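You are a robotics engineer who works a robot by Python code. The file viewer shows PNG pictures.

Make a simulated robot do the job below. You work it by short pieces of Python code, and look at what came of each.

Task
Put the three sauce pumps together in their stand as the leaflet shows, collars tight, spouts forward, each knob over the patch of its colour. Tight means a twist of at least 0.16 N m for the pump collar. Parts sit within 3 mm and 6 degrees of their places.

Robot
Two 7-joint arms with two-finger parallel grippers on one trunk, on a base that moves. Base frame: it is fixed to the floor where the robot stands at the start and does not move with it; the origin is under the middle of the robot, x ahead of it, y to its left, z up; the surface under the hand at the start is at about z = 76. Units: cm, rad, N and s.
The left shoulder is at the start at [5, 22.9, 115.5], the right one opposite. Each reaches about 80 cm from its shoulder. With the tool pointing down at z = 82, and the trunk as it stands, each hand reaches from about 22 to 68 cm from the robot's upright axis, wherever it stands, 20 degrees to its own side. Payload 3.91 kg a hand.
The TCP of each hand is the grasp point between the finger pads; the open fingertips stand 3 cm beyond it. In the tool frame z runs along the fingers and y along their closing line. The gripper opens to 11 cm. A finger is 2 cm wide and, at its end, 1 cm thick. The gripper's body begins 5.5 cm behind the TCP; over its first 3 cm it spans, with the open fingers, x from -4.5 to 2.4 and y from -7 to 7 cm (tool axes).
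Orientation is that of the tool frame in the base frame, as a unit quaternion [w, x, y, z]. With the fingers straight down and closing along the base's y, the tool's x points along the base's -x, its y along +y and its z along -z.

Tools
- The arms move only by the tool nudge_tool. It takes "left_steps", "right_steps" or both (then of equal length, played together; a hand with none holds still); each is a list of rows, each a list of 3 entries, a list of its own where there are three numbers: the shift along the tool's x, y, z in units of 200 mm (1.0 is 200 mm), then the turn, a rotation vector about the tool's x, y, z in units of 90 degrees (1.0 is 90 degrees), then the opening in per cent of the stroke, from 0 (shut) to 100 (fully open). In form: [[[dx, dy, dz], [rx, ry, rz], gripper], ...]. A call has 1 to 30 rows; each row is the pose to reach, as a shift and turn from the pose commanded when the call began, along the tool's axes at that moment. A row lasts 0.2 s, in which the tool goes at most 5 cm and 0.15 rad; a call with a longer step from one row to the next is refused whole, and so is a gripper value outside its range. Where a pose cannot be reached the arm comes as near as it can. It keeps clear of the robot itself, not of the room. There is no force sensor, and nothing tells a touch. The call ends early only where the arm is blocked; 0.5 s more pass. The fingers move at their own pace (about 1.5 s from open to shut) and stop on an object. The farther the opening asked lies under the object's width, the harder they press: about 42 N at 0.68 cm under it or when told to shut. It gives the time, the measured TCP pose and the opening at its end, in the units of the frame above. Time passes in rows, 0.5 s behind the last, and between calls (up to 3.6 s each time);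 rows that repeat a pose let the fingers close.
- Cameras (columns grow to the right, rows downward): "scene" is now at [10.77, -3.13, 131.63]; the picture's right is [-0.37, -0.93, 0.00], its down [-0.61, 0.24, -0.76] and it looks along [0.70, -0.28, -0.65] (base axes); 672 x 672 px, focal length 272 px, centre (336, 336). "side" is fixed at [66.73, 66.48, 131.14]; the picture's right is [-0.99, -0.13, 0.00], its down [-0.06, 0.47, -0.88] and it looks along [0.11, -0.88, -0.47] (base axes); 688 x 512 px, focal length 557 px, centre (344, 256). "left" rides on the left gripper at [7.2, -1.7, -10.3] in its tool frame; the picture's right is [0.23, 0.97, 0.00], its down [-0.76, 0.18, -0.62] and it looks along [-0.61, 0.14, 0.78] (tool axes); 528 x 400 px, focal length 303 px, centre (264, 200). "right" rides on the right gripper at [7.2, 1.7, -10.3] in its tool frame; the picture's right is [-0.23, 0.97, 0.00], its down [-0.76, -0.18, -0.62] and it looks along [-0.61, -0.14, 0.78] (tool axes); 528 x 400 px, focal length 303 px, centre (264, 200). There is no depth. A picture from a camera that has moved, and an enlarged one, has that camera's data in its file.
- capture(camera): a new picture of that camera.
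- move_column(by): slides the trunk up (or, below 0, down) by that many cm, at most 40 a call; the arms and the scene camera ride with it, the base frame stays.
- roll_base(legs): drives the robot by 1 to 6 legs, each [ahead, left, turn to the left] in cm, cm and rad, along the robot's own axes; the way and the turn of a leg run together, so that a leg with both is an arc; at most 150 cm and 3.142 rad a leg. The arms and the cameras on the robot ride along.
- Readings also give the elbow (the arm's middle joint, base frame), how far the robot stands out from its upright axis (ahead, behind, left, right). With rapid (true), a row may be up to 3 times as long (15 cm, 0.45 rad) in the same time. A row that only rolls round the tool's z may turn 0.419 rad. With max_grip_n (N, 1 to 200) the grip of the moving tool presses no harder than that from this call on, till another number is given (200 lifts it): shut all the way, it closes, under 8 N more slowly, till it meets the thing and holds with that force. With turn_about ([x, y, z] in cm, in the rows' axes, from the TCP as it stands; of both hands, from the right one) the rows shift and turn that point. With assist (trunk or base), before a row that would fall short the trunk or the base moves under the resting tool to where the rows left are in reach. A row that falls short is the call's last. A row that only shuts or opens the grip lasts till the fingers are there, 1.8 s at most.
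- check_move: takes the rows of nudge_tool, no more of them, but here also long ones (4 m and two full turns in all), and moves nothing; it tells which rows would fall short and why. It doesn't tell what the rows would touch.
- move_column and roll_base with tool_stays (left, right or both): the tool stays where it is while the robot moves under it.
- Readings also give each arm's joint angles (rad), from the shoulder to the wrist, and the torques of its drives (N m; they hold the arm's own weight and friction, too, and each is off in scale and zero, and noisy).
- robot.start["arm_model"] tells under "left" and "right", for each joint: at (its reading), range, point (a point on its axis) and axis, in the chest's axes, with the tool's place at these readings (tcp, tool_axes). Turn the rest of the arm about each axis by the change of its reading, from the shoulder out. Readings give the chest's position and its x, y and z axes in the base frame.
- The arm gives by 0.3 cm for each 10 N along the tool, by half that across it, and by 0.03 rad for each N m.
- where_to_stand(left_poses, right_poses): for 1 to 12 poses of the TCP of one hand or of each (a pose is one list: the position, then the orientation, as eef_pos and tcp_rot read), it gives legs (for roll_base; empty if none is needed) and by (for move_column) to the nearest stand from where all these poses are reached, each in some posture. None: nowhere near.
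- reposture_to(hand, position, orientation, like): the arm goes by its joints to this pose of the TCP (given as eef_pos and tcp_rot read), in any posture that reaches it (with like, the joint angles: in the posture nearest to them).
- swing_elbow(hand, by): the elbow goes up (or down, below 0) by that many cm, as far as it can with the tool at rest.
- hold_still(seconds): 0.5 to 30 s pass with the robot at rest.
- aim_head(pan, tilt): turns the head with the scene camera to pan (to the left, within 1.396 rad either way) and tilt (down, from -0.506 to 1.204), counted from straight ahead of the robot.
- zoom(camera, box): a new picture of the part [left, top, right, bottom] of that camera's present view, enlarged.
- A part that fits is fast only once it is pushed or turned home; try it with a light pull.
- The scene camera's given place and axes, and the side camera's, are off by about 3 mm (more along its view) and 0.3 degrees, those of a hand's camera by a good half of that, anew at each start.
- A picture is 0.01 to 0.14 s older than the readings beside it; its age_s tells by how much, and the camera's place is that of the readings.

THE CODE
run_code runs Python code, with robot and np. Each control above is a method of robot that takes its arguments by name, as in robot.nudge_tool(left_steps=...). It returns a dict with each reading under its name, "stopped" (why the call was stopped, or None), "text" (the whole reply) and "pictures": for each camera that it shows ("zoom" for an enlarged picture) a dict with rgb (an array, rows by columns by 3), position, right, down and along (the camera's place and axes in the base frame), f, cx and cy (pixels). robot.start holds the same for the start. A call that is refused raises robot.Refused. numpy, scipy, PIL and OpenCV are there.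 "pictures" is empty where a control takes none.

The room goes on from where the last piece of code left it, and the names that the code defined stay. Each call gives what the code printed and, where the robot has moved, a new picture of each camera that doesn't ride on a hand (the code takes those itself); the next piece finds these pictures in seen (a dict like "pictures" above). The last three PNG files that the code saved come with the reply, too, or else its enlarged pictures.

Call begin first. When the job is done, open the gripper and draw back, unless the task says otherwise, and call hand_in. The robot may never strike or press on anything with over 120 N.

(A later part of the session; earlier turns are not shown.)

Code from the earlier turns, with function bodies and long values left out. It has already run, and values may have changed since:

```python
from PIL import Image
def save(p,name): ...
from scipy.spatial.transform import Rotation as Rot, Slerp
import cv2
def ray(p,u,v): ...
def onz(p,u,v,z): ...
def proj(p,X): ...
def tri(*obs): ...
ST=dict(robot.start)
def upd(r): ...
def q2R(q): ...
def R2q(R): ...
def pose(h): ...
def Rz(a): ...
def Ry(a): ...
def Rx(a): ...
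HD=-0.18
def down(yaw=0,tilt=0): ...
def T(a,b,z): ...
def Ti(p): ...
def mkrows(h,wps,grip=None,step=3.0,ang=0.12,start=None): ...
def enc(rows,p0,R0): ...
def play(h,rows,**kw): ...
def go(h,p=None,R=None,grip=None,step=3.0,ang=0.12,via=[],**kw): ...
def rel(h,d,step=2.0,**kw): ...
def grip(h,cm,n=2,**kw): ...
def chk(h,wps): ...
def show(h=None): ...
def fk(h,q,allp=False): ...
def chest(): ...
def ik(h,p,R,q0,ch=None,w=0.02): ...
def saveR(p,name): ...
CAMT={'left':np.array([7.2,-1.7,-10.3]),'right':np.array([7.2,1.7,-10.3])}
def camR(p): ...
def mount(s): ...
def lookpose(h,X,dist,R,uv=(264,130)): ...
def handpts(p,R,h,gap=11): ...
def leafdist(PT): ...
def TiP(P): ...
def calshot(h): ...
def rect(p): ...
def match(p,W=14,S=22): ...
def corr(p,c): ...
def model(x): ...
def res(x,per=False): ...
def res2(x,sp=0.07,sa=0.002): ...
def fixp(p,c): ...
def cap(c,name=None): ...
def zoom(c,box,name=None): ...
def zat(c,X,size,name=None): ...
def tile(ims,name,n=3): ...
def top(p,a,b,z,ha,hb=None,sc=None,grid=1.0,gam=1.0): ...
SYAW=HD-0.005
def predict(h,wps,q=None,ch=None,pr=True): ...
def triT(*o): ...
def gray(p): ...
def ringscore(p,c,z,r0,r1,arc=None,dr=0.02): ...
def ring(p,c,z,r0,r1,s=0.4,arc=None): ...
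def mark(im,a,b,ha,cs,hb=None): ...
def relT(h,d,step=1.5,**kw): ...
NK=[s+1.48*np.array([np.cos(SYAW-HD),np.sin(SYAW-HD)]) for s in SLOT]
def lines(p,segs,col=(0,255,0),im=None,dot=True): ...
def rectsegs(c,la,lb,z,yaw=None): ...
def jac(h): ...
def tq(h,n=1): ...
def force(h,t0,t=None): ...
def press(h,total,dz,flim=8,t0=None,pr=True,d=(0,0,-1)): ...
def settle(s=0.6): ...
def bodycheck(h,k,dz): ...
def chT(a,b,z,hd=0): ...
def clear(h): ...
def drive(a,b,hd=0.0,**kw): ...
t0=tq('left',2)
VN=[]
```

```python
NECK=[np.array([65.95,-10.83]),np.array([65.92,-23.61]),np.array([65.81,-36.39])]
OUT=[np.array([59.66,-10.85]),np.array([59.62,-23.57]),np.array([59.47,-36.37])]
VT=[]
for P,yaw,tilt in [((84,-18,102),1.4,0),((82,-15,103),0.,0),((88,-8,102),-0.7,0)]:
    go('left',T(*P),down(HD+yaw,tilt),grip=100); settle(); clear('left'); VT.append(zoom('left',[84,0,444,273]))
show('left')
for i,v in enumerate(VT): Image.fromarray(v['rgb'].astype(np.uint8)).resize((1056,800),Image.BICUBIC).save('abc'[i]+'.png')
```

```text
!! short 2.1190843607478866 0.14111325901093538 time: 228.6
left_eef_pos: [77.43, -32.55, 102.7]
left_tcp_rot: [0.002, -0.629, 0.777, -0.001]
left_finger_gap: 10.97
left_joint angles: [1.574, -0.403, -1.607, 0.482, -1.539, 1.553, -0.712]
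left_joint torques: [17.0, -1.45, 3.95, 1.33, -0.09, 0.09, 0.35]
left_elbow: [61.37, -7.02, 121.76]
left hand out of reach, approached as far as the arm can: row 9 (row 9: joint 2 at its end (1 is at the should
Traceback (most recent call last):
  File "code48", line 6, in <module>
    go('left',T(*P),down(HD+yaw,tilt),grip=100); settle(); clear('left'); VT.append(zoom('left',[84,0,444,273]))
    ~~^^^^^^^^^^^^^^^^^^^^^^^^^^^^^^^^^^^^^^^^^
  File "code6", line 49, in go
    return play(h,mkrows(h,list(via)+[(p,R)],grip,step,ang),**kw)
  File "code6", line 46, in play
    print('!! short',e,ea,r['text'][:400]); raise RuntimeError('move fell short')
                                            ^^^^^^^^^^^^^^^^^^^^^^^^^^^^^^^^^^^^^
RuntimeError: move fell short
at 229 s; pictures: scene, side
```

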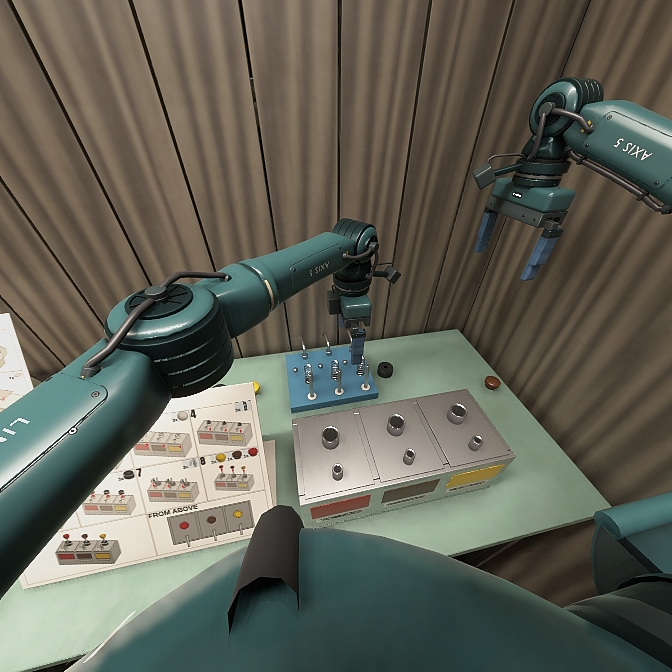

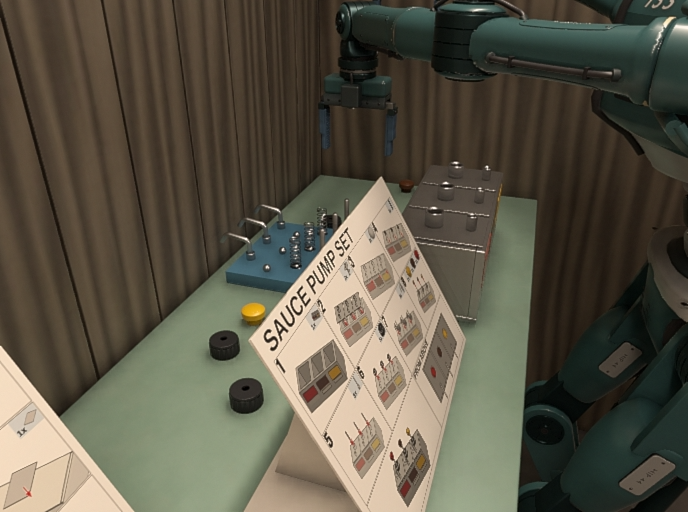

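```python
_go=go
def go(h,p=None,R=None,grip=None,step=3.0,ang=0.12,via=[],check=True,**kw):
    if check and p is not None:
        p0,R0=pose(h); W=[(p0 if a is None else a,R0 if b is None else b) for a,b in list(via)+[(p,R)]]
        if np.linalg.norm(np.array(p)-p0)>2 or R is not None:
            t=chk(h,W)
            if 'every row is in reach' not in t: raise RuntimeError('not moved: '+t)
    return _go(h,p,R,grip,step,ang,via,**kw)
go('left',T(76,-8,114),down(HD+1.2))
go('left',T(62,22,126),down(HD+0.6,0.5)); show('left')
drive(30.5,3)
upd(robot.move_column(by=-6))
VT=[]
for P,yaw,tilt in [((84,-20,102),0.5,0),((86,-12,102),-0.9,0),((92,-10,101),-1.9,0)]:
    go('right',T(*P),down(HD+yaw,tilt),grip=100); settle(); clear('right'); VT.append(zoom('right',[84,0,444,273]))
show()
for i,v in enumerate(VT): Image.fromarray(v['rgb'].astype(np.uint8)).resize((1056,800),Image.BICUBIC).save('abc'[i]+'.png')
```

```text
left p [ 64.81  10.33 126.09] T [ 61.91  21.77 126.09] yaw 0.425 z-axis [ 0.43  0.2  -0.88] gap 10.97 q [2.506, 1.058, -1.73, 2.274, -1.293, 1.894, -1.407] elbow T [ 44.39  43.89 135.56]
base [27.24, -10.14, -0.187] chest [27.3, -9.98, 122.01] out [58.3, 29.5, 55.0, 52.9] t 233.3
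at [30.85  3.12  0.  ] 0.010999999999999982
leaflet room: arm 23.9 hand 17.9
leaflet room: arm 19.9 hand 12.1
leaflet room: arm 19.3 hand 15.8
left p [ 67.89  18.38 120.26] T [ 63.5   30.24 120.26] yaw 0.432 z-axis [ 0.44  0.21 -0.88] gap 10.97 q [2.508, 1.051, -1.723, 2.267, -1.29, 1.901, -1.408] elbow T [ 45.52  52.33 129.1 ]
right p [ 88.61 -26.21 101.05] T [ 91.87  -9.92 101.05] yaw -2.078 z-axis [-0.    0.01 -1.  ] gap 10.98 q [1.665, 0.253, -1.618, 0.85, -1.48, 1.609, -0.641] elbow T [ 65.88 -25.32 118.64]
base [30.93, -2.42, -0.169] chest [30.59, -2.4, 115.7] out [68.3, 29.5, 54.9, 35.0] t 246.9
at 247 s; pictures: scene, side, a.png, b.png, c.png
```

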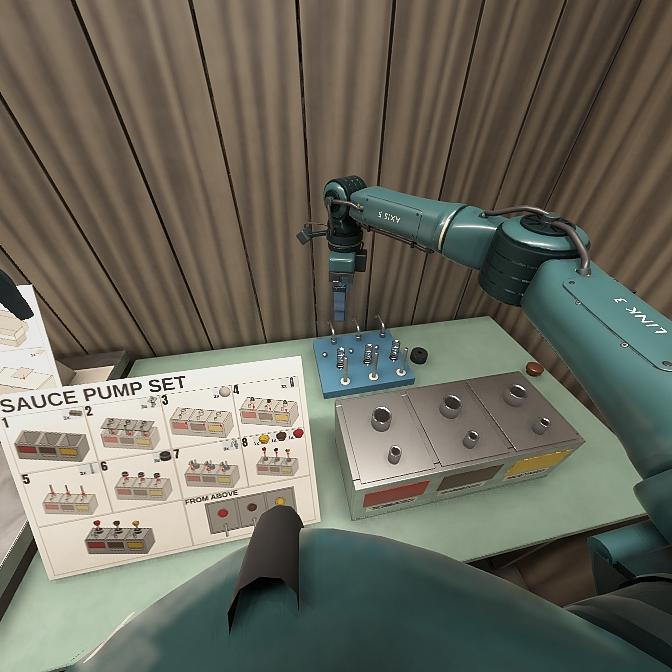

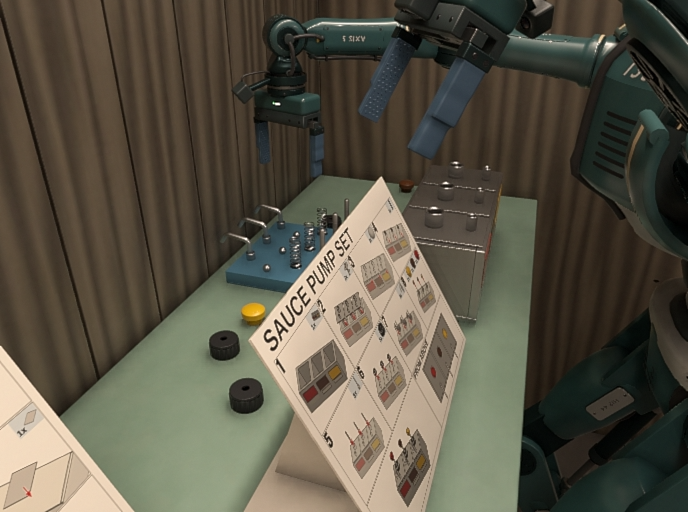

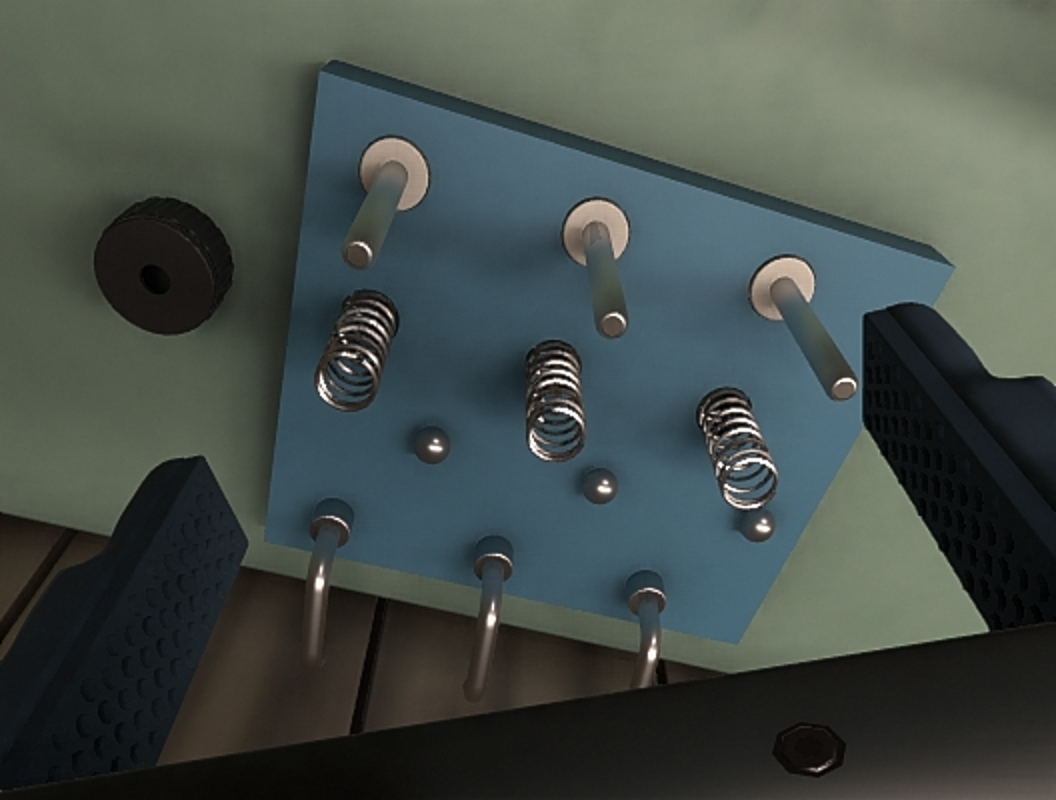

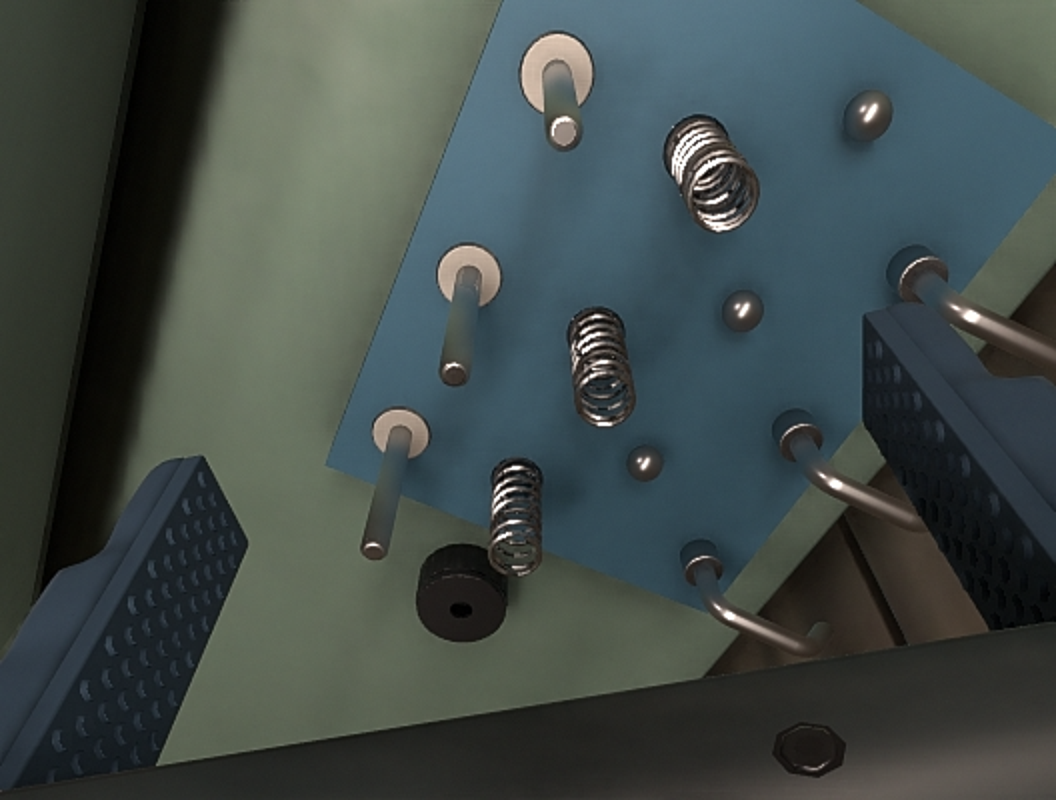

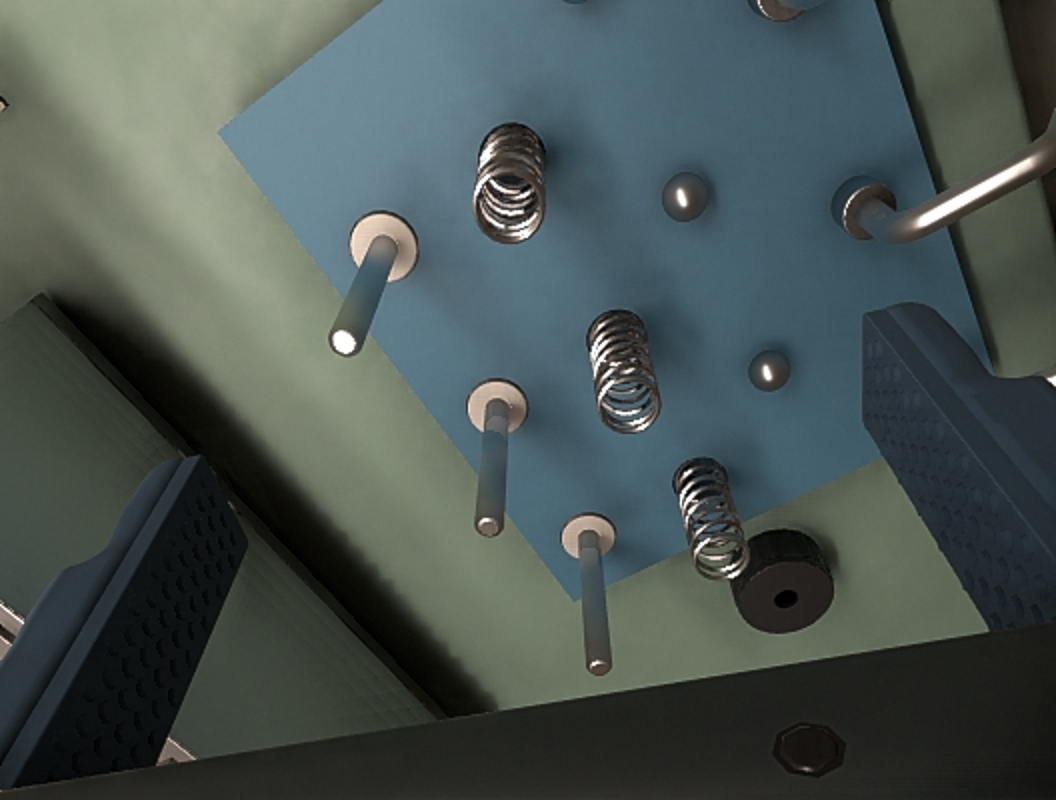

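```python
def t2(name,*o):
    obs=[(VT[i],uv[0]/2,uv[1]/2) for i,uv in enumerate(o) if uv is not None]; X,e=tri(*obs); print(name,Ti(X),e); return Ti(X)
BALL=[t2('ball0',(757,525),(868,115),None),t2('ball1',(600,485),(742,311),(685,196)),t2('ball2',(431,444),(645,463),(769,370))]
RODT=[t2('rod0',(844,388),(564,133),(344,342)),t2('rod1',(613,324),(454,373),(488,525)),t2('rod2',(358,254),(374,549),(599,666))]
DISC=[t2('disc0',(782,288),(556,74),(383,246)),t2('disc1',(596,233),(469,276),(497,407)),t2('disc2',(394,174),(401,433),(589,537))]
SPRT=[t2('spr0',(747,482),(722,195),(510,208)),t2('spr1',(556,434),(605,398),(628,404)),t2('spr2',(348,381),(516,553),(720,554))]
SPC=[t2('spc0',(647,598),(923,278),None),t2('spc1',(494,564),(800,441),(869,212)),t2('spc2',(331,527),(703,569),None)]
t2('corner',(320,71),(327,465),(576,602)); t2('corner',(265,541),(716,613),None); t2('corner',(954,267),None,(218,132))
COL3=t2('collar',(153,279),(461,610),(786,599))
def dia(p,X,px): return px/2*((T(*X)-p['position'])@p['along'])/p['f']
print('ball',dia(VT[2],BALL[1],47),'disc',dia(VT[2],DISC[0],68),'rod',dia(VT[2],RODT[0],32),'spring',dia(VT[2],SPRT[0],71),'sp collar',dia(VT[0],SPC[1],40),'collar',dia(VT[2],COL3,97))
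SD=zoom('side',[215,180,365,292],'a.png')
```

```text
ball0 [95.99 -6.   79.08] [0.01 0.01]
ball1 [ 95.97 -13.54  79.08] [0.08 0.04 0.04]
ball2 [ 96.   -21.07  79.06] [0.07 0.05 0.04]
rod0 [85.94 -9.56 87.16] [0.06 0.04 0.02]
rod1 [ 85.96 -17.03  87.1 ] [0.05 0.02 0.03]
rod2 [ 85.99 -24.54  87.06] [0.05 0.03 0.06]
disc0 [85.95 -9.53 78.58] [0.03 0.02 0.02]
disc1 [ 85.97 -17.04  78.59] [0.07 0.03 0.05]
disc2 [ 86.   -24.56  78.58] [0.08 0.04 0.09]
spr0 [91.45 -9.6  84.04] [0.03 0.05 0.06]
spr1 [ 91.46 -17.02  84.08] [0.05 0.03 0.04]
spr2 [ 91.51 -24.5   84.01] [0.08 0.06 0.02]
spc0 [101.14  -9.45  79.5 ] [0.09 0.09]
spc1 [101.06 -17.05  79.7 ] [0.14 0.06 0.11]
spc2 [101.06 -24.52  79.62] [0.1 0.1]
corner [ 83.58 -27.54  78.5 ] [0.13 0.07 0.14]
corner [104.04 -27.57  77.95] [0.17 0.17]
corner [83.46 -3.62 78.49] [0.03 0.03]
collar [ 92.22 -32.73  78.46] [0.07 0.04 0.06]
ball 1.6190870578740375 disc 2.462768633881767 rod 0.9167703277845675 spring 2.0873667153023527 sp collar 1.8409782315543357 collar 4.625858944050559
at 247 s; pictures: a.png
```

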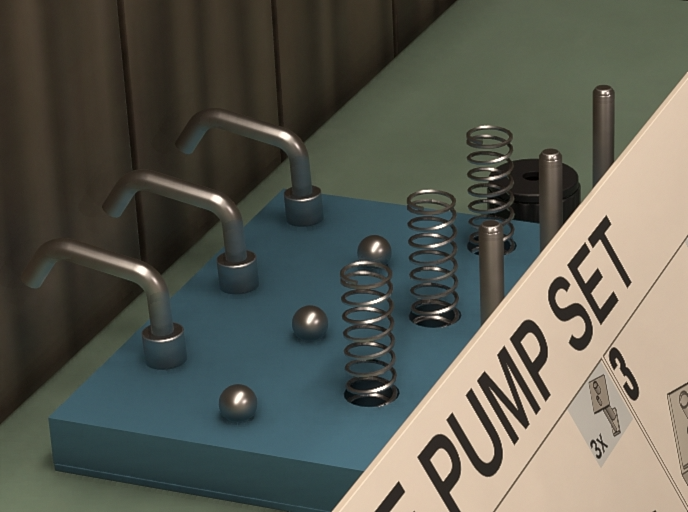

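```python
upd(robot.move_column(by=-2))
def tipgo(h,X,R,zt,**kw):
    "put the point zt cm beyond the TCP at X (table frame)"
    return go(h,T(*X)-R[:,2]*zt,R,**kw)
RB=down(HD,0.2)
predict('right',[(T(*BALL[0])+[0,0,12]-RB[:,2]*2.5,RB),(T(*BALL[0])-RB[:,2]*2.5,RB)])
go('right',T(90,-10,101),down(HD-0.9),grip=28)
tipgo('right',BALL[0]+[0,0,12],RB,2.5); clear('right')
tipgo('right',BALL[0]+[0,0,4],RB,2.5,step=1.5); clear('right'); settle(); show('right')
Z=zoom('right',[198,85,330,185]); tp,tR=Z['tool']; g=ST['right_finger_gap']/2
segs=[]
for s in(1,-1):
    P=[tp+tR@np.array([x,s*g,z]) for x,z in[(1,0),(1,3),(-1,3),(-1,0)]]; segs+=[(P[i],P[i+1]) for i in range(3)]
im=lines(Z,segs); u,v=proj(Z,T(*BALL[0])); cv2.drawMarker(im,(int(u),int(v)),(255,0,255),cv2.MARKER_CROSS,15)
Image.fromarray(im).resize((1056,800),Image.BICUBIC).save('a.png')
zoom('side',[200,170,350,282],'b.png');
```

```text
right q [ 1.38  0.07 -1.73  0.62 -1.66  1.15 -2.54] err 0.00 elbow [ 66.15 -19.85 107.73] min b -31.6 leaflet 9.7
leaflet room: arm 13.1 hand 11.3
leaflet room: arm 10.0 hand 12.7
right p [ 92.74 -22.89  85.32] T [95.34 -5.92 85.32] yaw -0.181 z-axis [ 0.19 -0.03 -0.98] gap 3.13 q [1.436, 0.113, -1.686, 0.712, -1.677, 1.222, -2.501] elbow T [ 66.75 -20.79 109.9 ]
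base [30.93, -2.42, -0.169] chest [30.69, -2.35, 113.97] out [68.1, 29.5, 54.9, 31.0] t 254.4
at 254 s; pictures: scene, side, a.png, b.png
```

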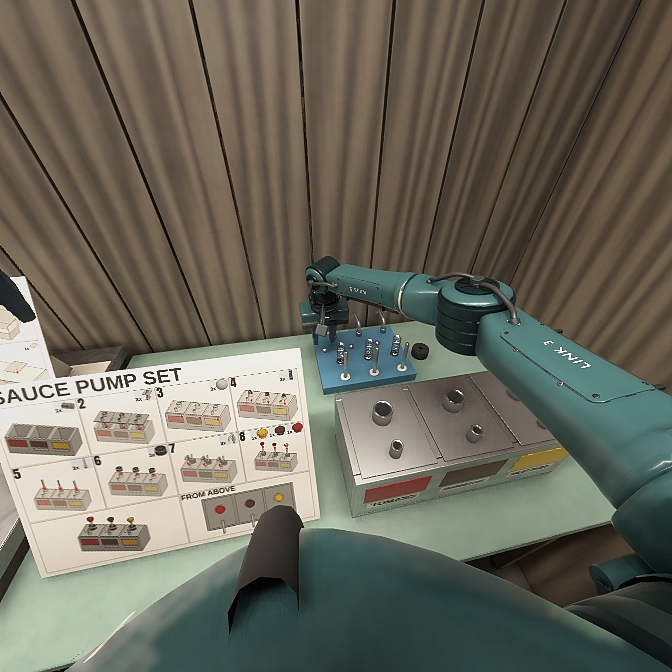

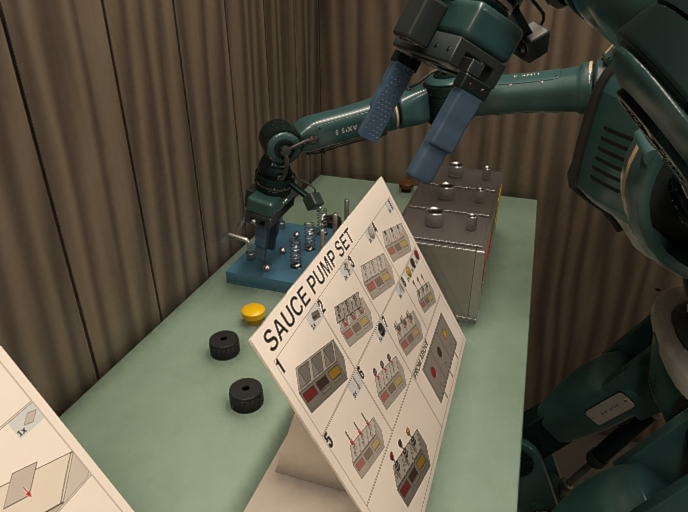

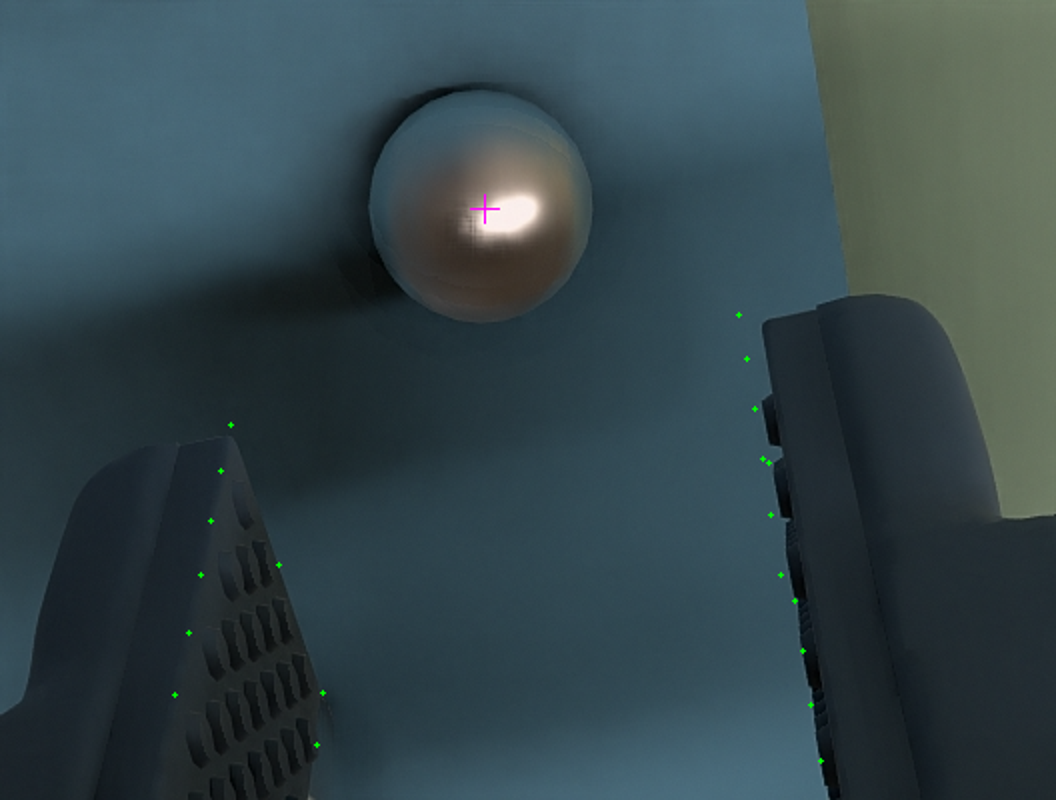

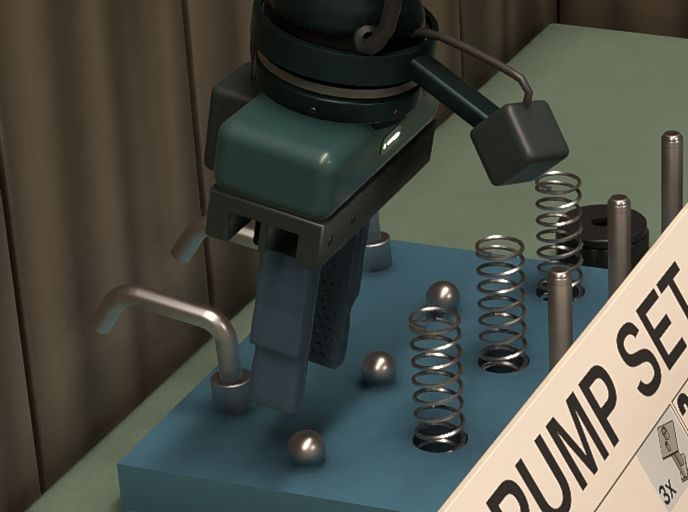

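```python
def toolpose(h):
    return cap(h)['tool']
def servo(h,X,pt,R=None,n=2,tol=0.06,step=1.0,pr=False):
    "bring the tool point pt to X (table frame), by relative moves"
    for i in range(n):
        tp,tR=toolpose(h); Rg=tR if R is None else R
        d=T(*X)-(tp+Rg@np.array(pt)); dR=Rg@tR.T; ea=np.linalg.norm(Rot.from_matrix(dR).as_rotvec())
        if pr: print('servo',Ti(d),round(ea,4))
        if np.linalg.norm(d)<tol and ea<0.005: break
        p,Rm=pose(h); _go(h,p+d,dR@Rm if ea>0.004 else None,step=step)
    tp,tR=toolpose(h); return Ti(tp+tR@np.array(pt))-np.array(X)
PB=[0.3,0,2.6]
print(servo('right',BALL[0]+[0,0,1.0],PB,RB))
t0=tq('right',2)
print(servo('right',BALL[0]+[0,0,0.05],PB,RB,n=1),force('right',t0))
Za=zoom('right',[198,85,330,185]); Sa=zoom('side',[215,215,330,300])
print(grip('right',0,n=3,max_grip_n=12))
Zb=zoom('right',[198,85,330,185]); Sb=zoom('side',[215,215,330,300])
relT('right',[-0.2,0,2],step=0.7); Zc=zoom('right',[198,85,330,185]); print(ST['right_finger_gap'])
tile([Za,Zb,Zc],'a.png'); tile([Sa,Sb],'b.png')
```

```text
[0.   0.03 0.05]
[-0.04  0.02  0.01] [-3.32 -1.96  2.77  0.43 -0.54  0.1 ]
1.47
1.47
at 260 s; pictures: scene, side, a.png, b.png
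```

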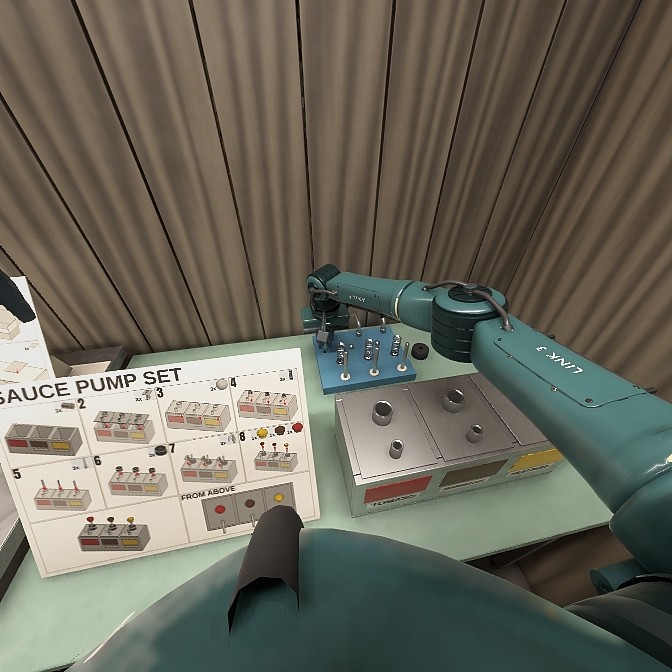

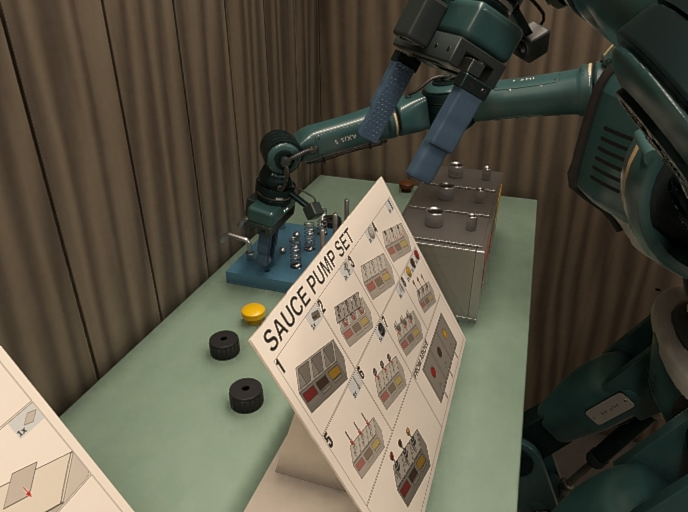

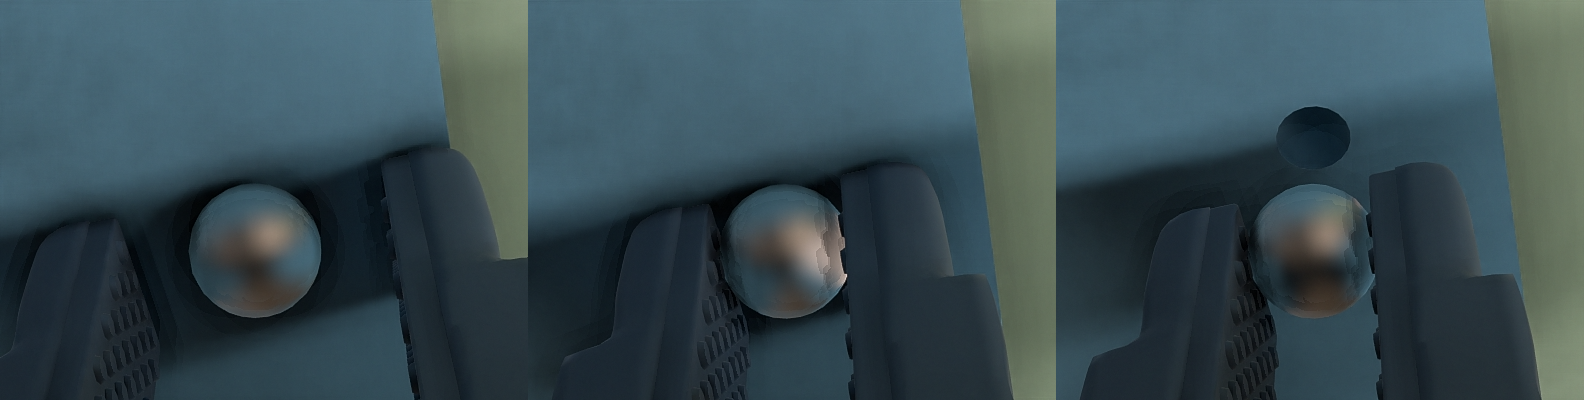

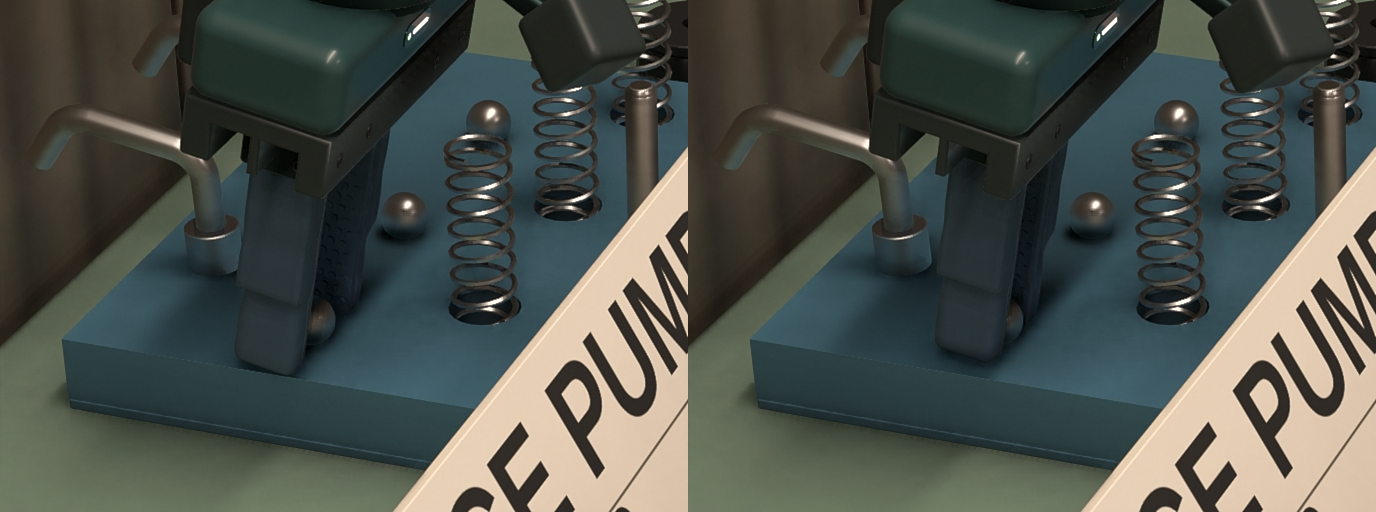

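```python
def intool(p,u,v,zt=None,y=None):
    tp,tR=p['tool']; o,d=ray(p,u,v); o=tR.T@(o-tp); d=tR.T@d
    return o+d*((zt-o[2])/d[2] if zt is not None else (y-o[1])/d[1])
print(intool(Zc,257,251,2.62))
go('left',T(72,32,143),down(HD+0.6,1.3))
tipgo('right',[93,-7,91],RB,2.6,step=2)
tipgo('right',[85,-10,99],RB,2.6)
RV=down(HD)
tipgo('right',[NECK[0][0]+.3,NECK[0][1],97],RV,2.6); clear('right'); show()
print(servo('right',[*NECK[0],94.6],PB,RV))
Z=zoom('right',[198,85,330,185]); n=ring(Z,NECK[0],92.8,1.1,1.75); print(n,NECK[0])
tile([Z,top(Z,*NECK[0],92.8,2.5,gam=.7)],'a.png'); tile([zat('side',T(*NECK[0],94),14),zat('scene',T(*NECK[0],94),14)],'b.png')
```

```text
[0.3  0.03 2.62]
leaflet room: arm 14.3 hand 5.8
left p [ 76.5   18.43 143.02] T [ 71.96  31.83 143.02] yaw 0.424 z-axis [ 0.88  0.4  -0.27] gap 10.97 q [2.716, 0.761, -1.744, 1.806, -1.979, 1.857, -1.906] elbow T [ 45.57  45.97 135.47]
right p [ 63.12 -22.63  99.6 ] T [ 66.15 -10.96  99.6 ] yaw -0.180 z-axis [-0. -0. -1.] gap 1.47 q [1.77, 0.778, -1.614, 2.164, -1.398, 1.574, -1.756] elbow T [ 58.65 -39.87 118.22]
base [30.92, -2.42, -0.169] chest [30.5, -2.48, 113.66] out [47.9, 29.5, 49.4, 49.2] t 266.8
[ 0.01 -0.06  0.01]
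[ 65.89 -10.87] [ 65.95 -10.83]
at 268 s; pictures: scene, side, a.png, b.png
```

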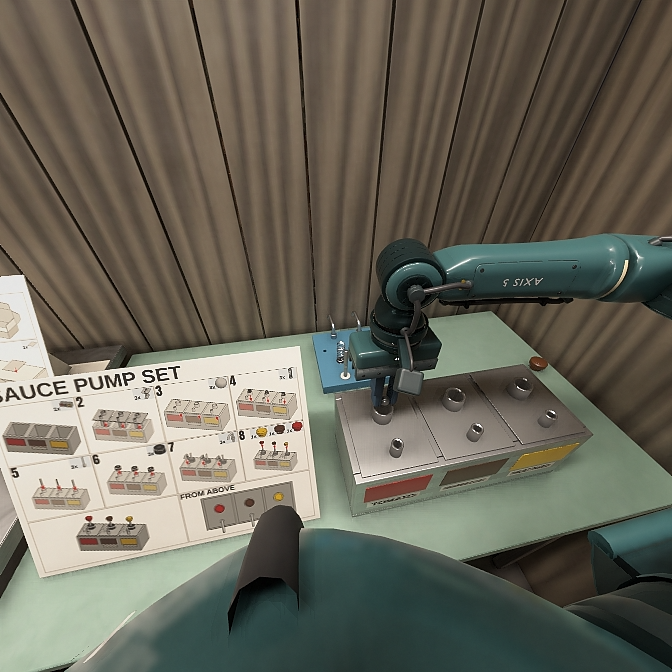

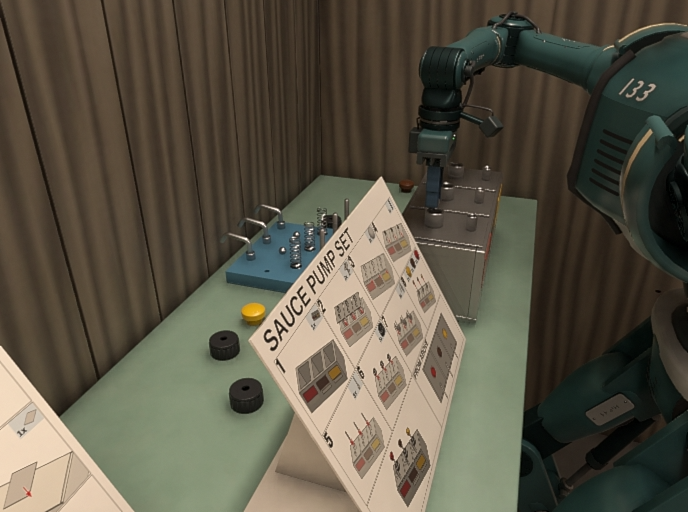

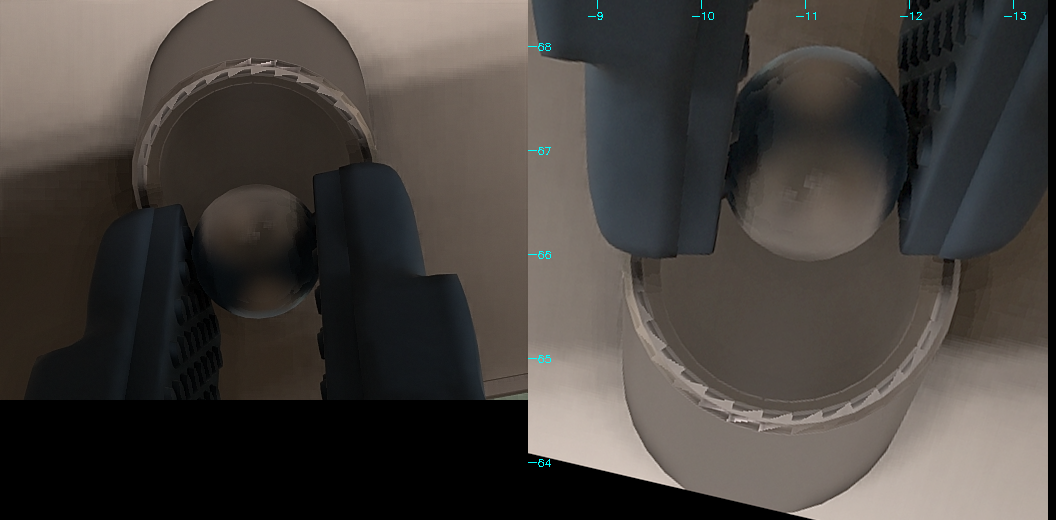

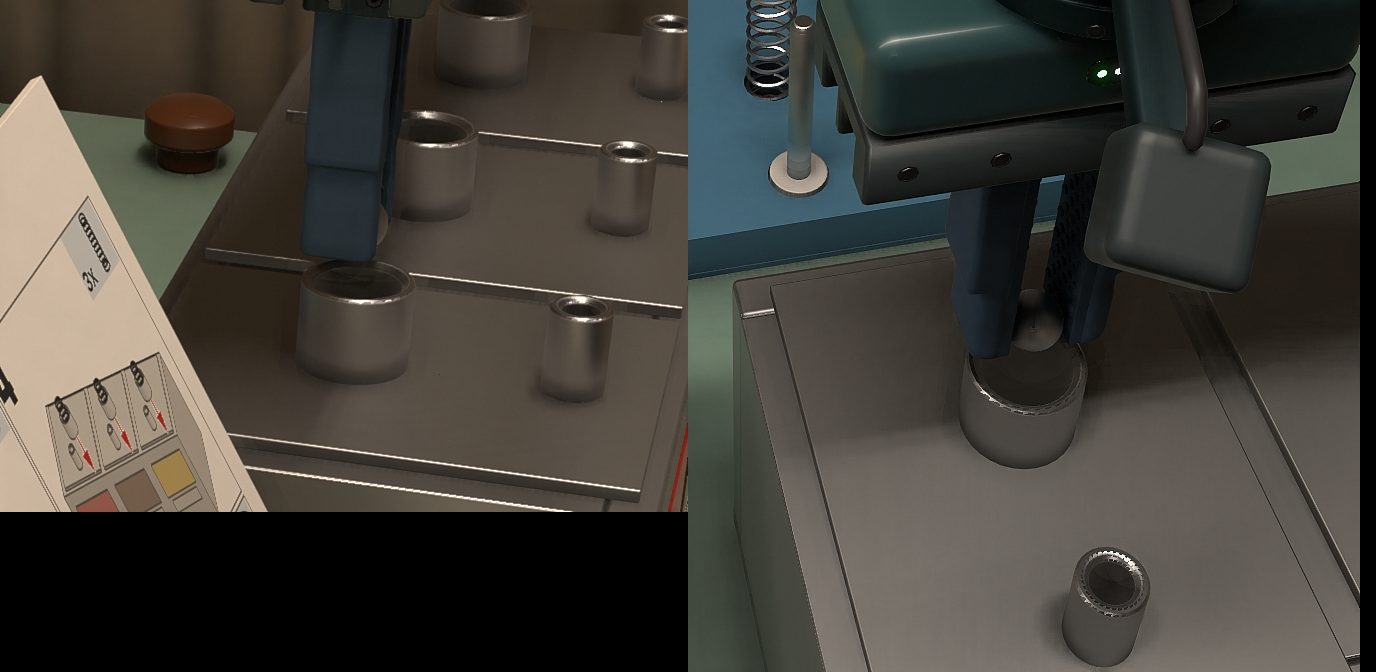

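```python
print(servo('right',[*NECK[0],93.45],PB,RV,n=1))
grip('right',2.1,n=3); Z1=zoom('right',[198,85,330,185])
relT('right',[0,0,4],step=2)
def peek(h,k,hgt=17,yaw=HD,tilt=-0.25):
    R=down(yaw,tilt); P=T(*NECK[k],92.8+hgt)-R@CAMT[h]; go(h,P,R); settle(); return zat(h,T(*NECK[k],92.8),6)
Z2=peek('right',0); clear('right')
tile([Z1,Z2,(255*(Z2['rgb']/255.)**.5)],'a.png')
```

```text
[-0.01 -0.02  0.07]
leaflet room: arm 13.1 hand 7.3
at 273 s; pictures: scene, side, a.png
```

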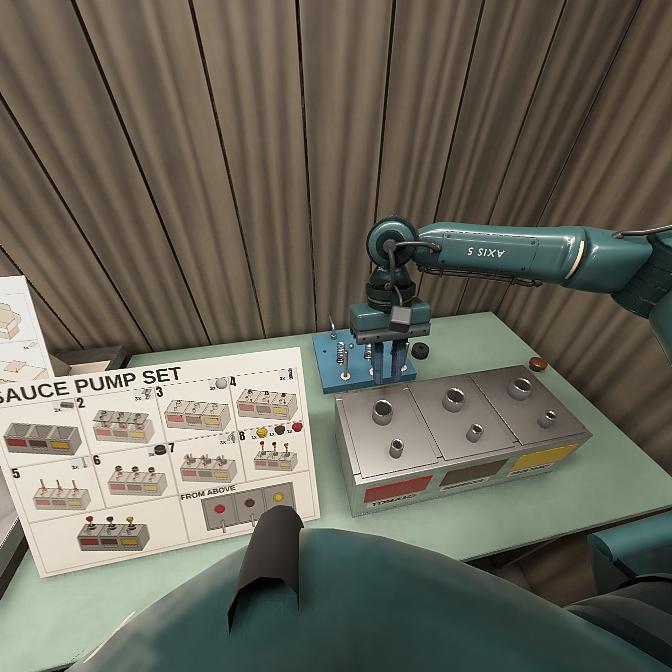

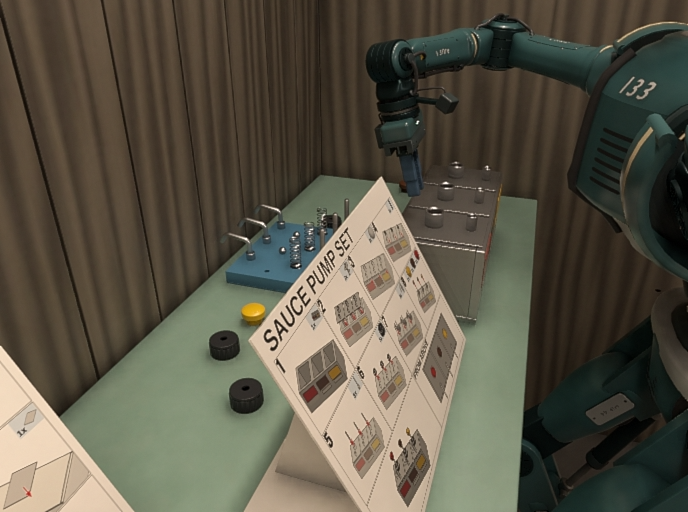

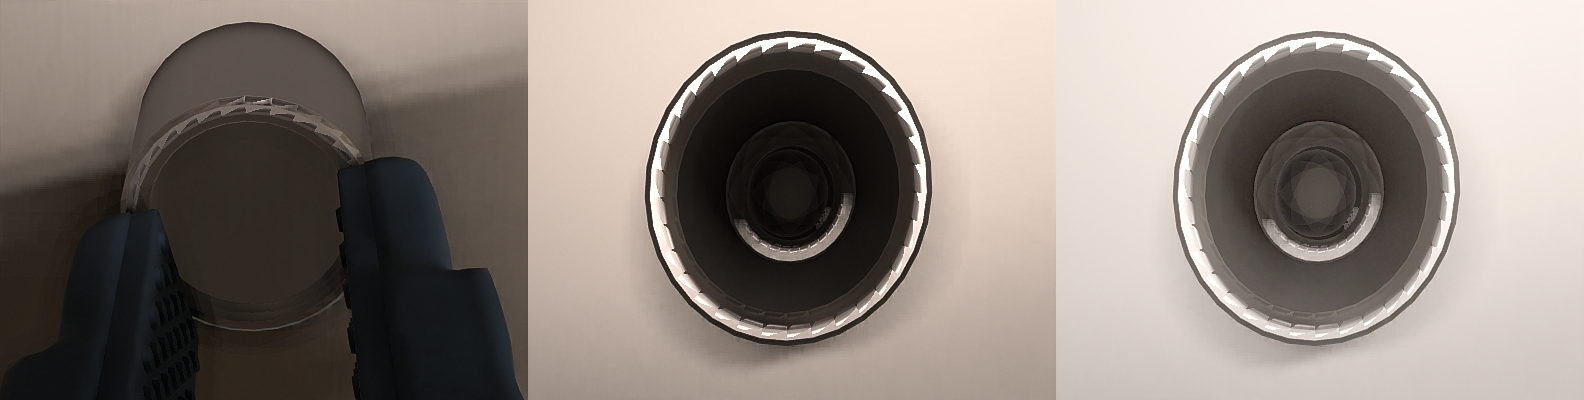

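```python
Z3=peek('right',1)
def enh(Z): 
    a=Z['rgb'][100:300,164:364].astype(float); a=np.clip(a/90,0,1)**.8*255; return cv2.resize(a.astype(np.uint8),(400,400),interpolation=cv2.INTER_CUBIC)
tile([enh(Z2),enh(Z3)],'b.png')
def getball(k):
    go('right',T(86,BALL[k][1],100),RB,grip=28)
    tipgo('right',BALL[k]+[0,0,10],RB,2.5); tipgo('right',BALL[k]+[0.3,0,3],RB,2.6,step=1.5)
    print(servo('right',BALL[k]+[0,0,1.0],PB,RB))
    print(servo('right',BALL[k]+[0,0,0.05],PB,RB,n=1))
    Za=zoom('right',[198,85,330,185]); print('gap',grip('right',0,n=3,max_grip_n=12))
    relT('right',[-0.2,0,2],step=0.7); Zc=zoom('right',[198,85,330,185]); print(ST['right_finger_gap'])
    tile([Za,Zc],'a.png')
getball(1)
```

```text
[ 0.05 -0.02  0.04]
[-0.19 -0.03  0.02]
gap 1.5
1.5
at 284 s; pictures: scene, side, b.png, a.png
```

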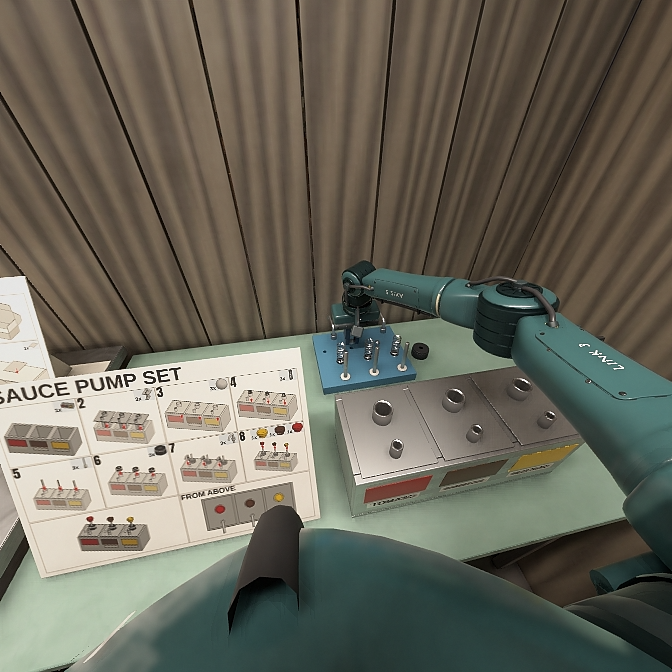

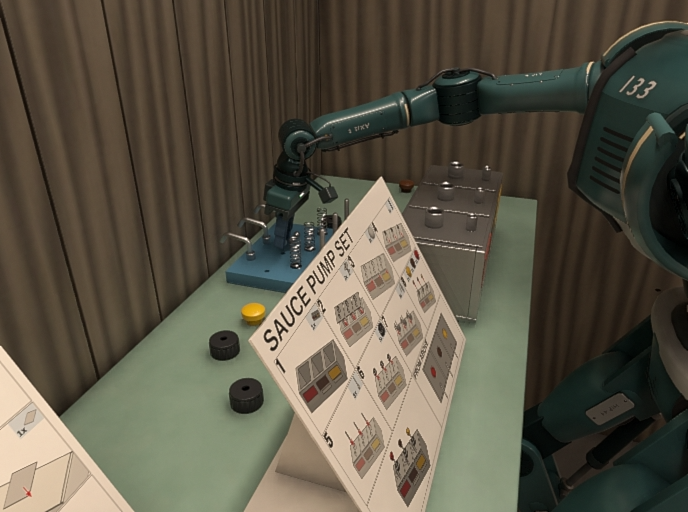

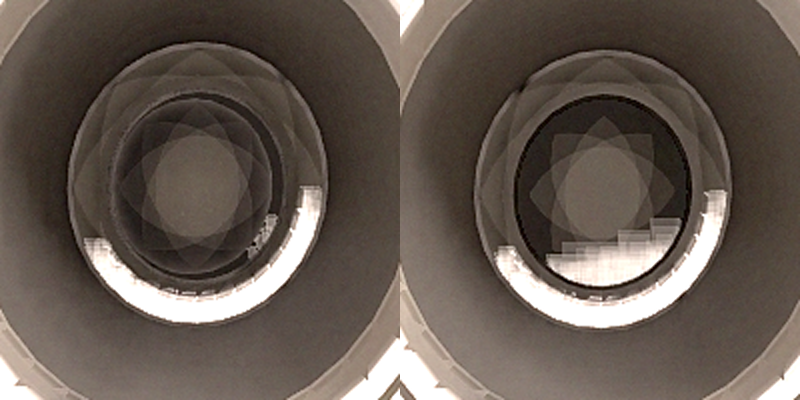

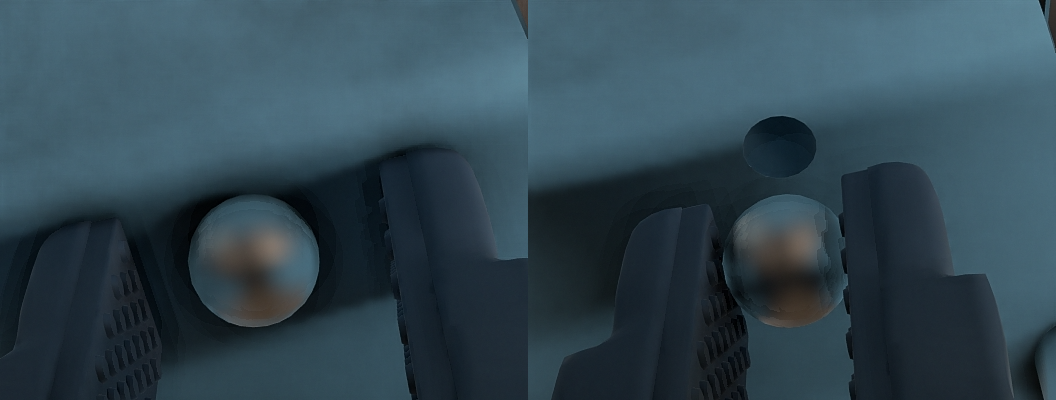

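```python
def putball(k,pt):
    tipgo('right',[93,BALL[k][1],91],RB,2.6,step=2)
    tipgo('right',[83,(BALL[k][1]+NECK[k][1])/2,99],RB,2.6)
    tipgo('right',[NECK[k][0]+.3,NECK[k][1],97],RV,2.6)
    print(servo('right',[*NECK[k],94.6],pt,RV))
    Z=zoom('right',[198,85,330,185]); n=ring(Z,NECK[k],92.8,1.1,1.75); print(n,NECK[k],ST['right_finger_gap'])
    assert np.linalg.norm(n-NECK[k])<0.25 and ST['right_finger_gap']>1.3
    print(servo('right',[*NECK[k],93.42],pt,RV,n=1))
    Z0=zoom('right',[198,85,330,185]); grip('right',2.1,n=3); Z1=zoom('right',[198,85,330,185])
    relT('right',[0,0,4],step=2)
    return [Z0,Z1,enh(peek('right',k))]
o1=putball(1,[0.17,0,2.62])
getball(2); Zc=zoom('right',[198,85,330,185])
tile(o1+[Zc],'a.png',2)
```

```text
[ 0.01  0.01 -0.05]
[ 65.9 -23.5] [ 65.92 -23.61] 1.5
[0.08 0.02 0.06]
[-0.02  0.07  0.  ]
[ 0.09 -0.12  0.08]
gap 1.47
1.47
at 303 s; pictures: scene, side, a.png
```

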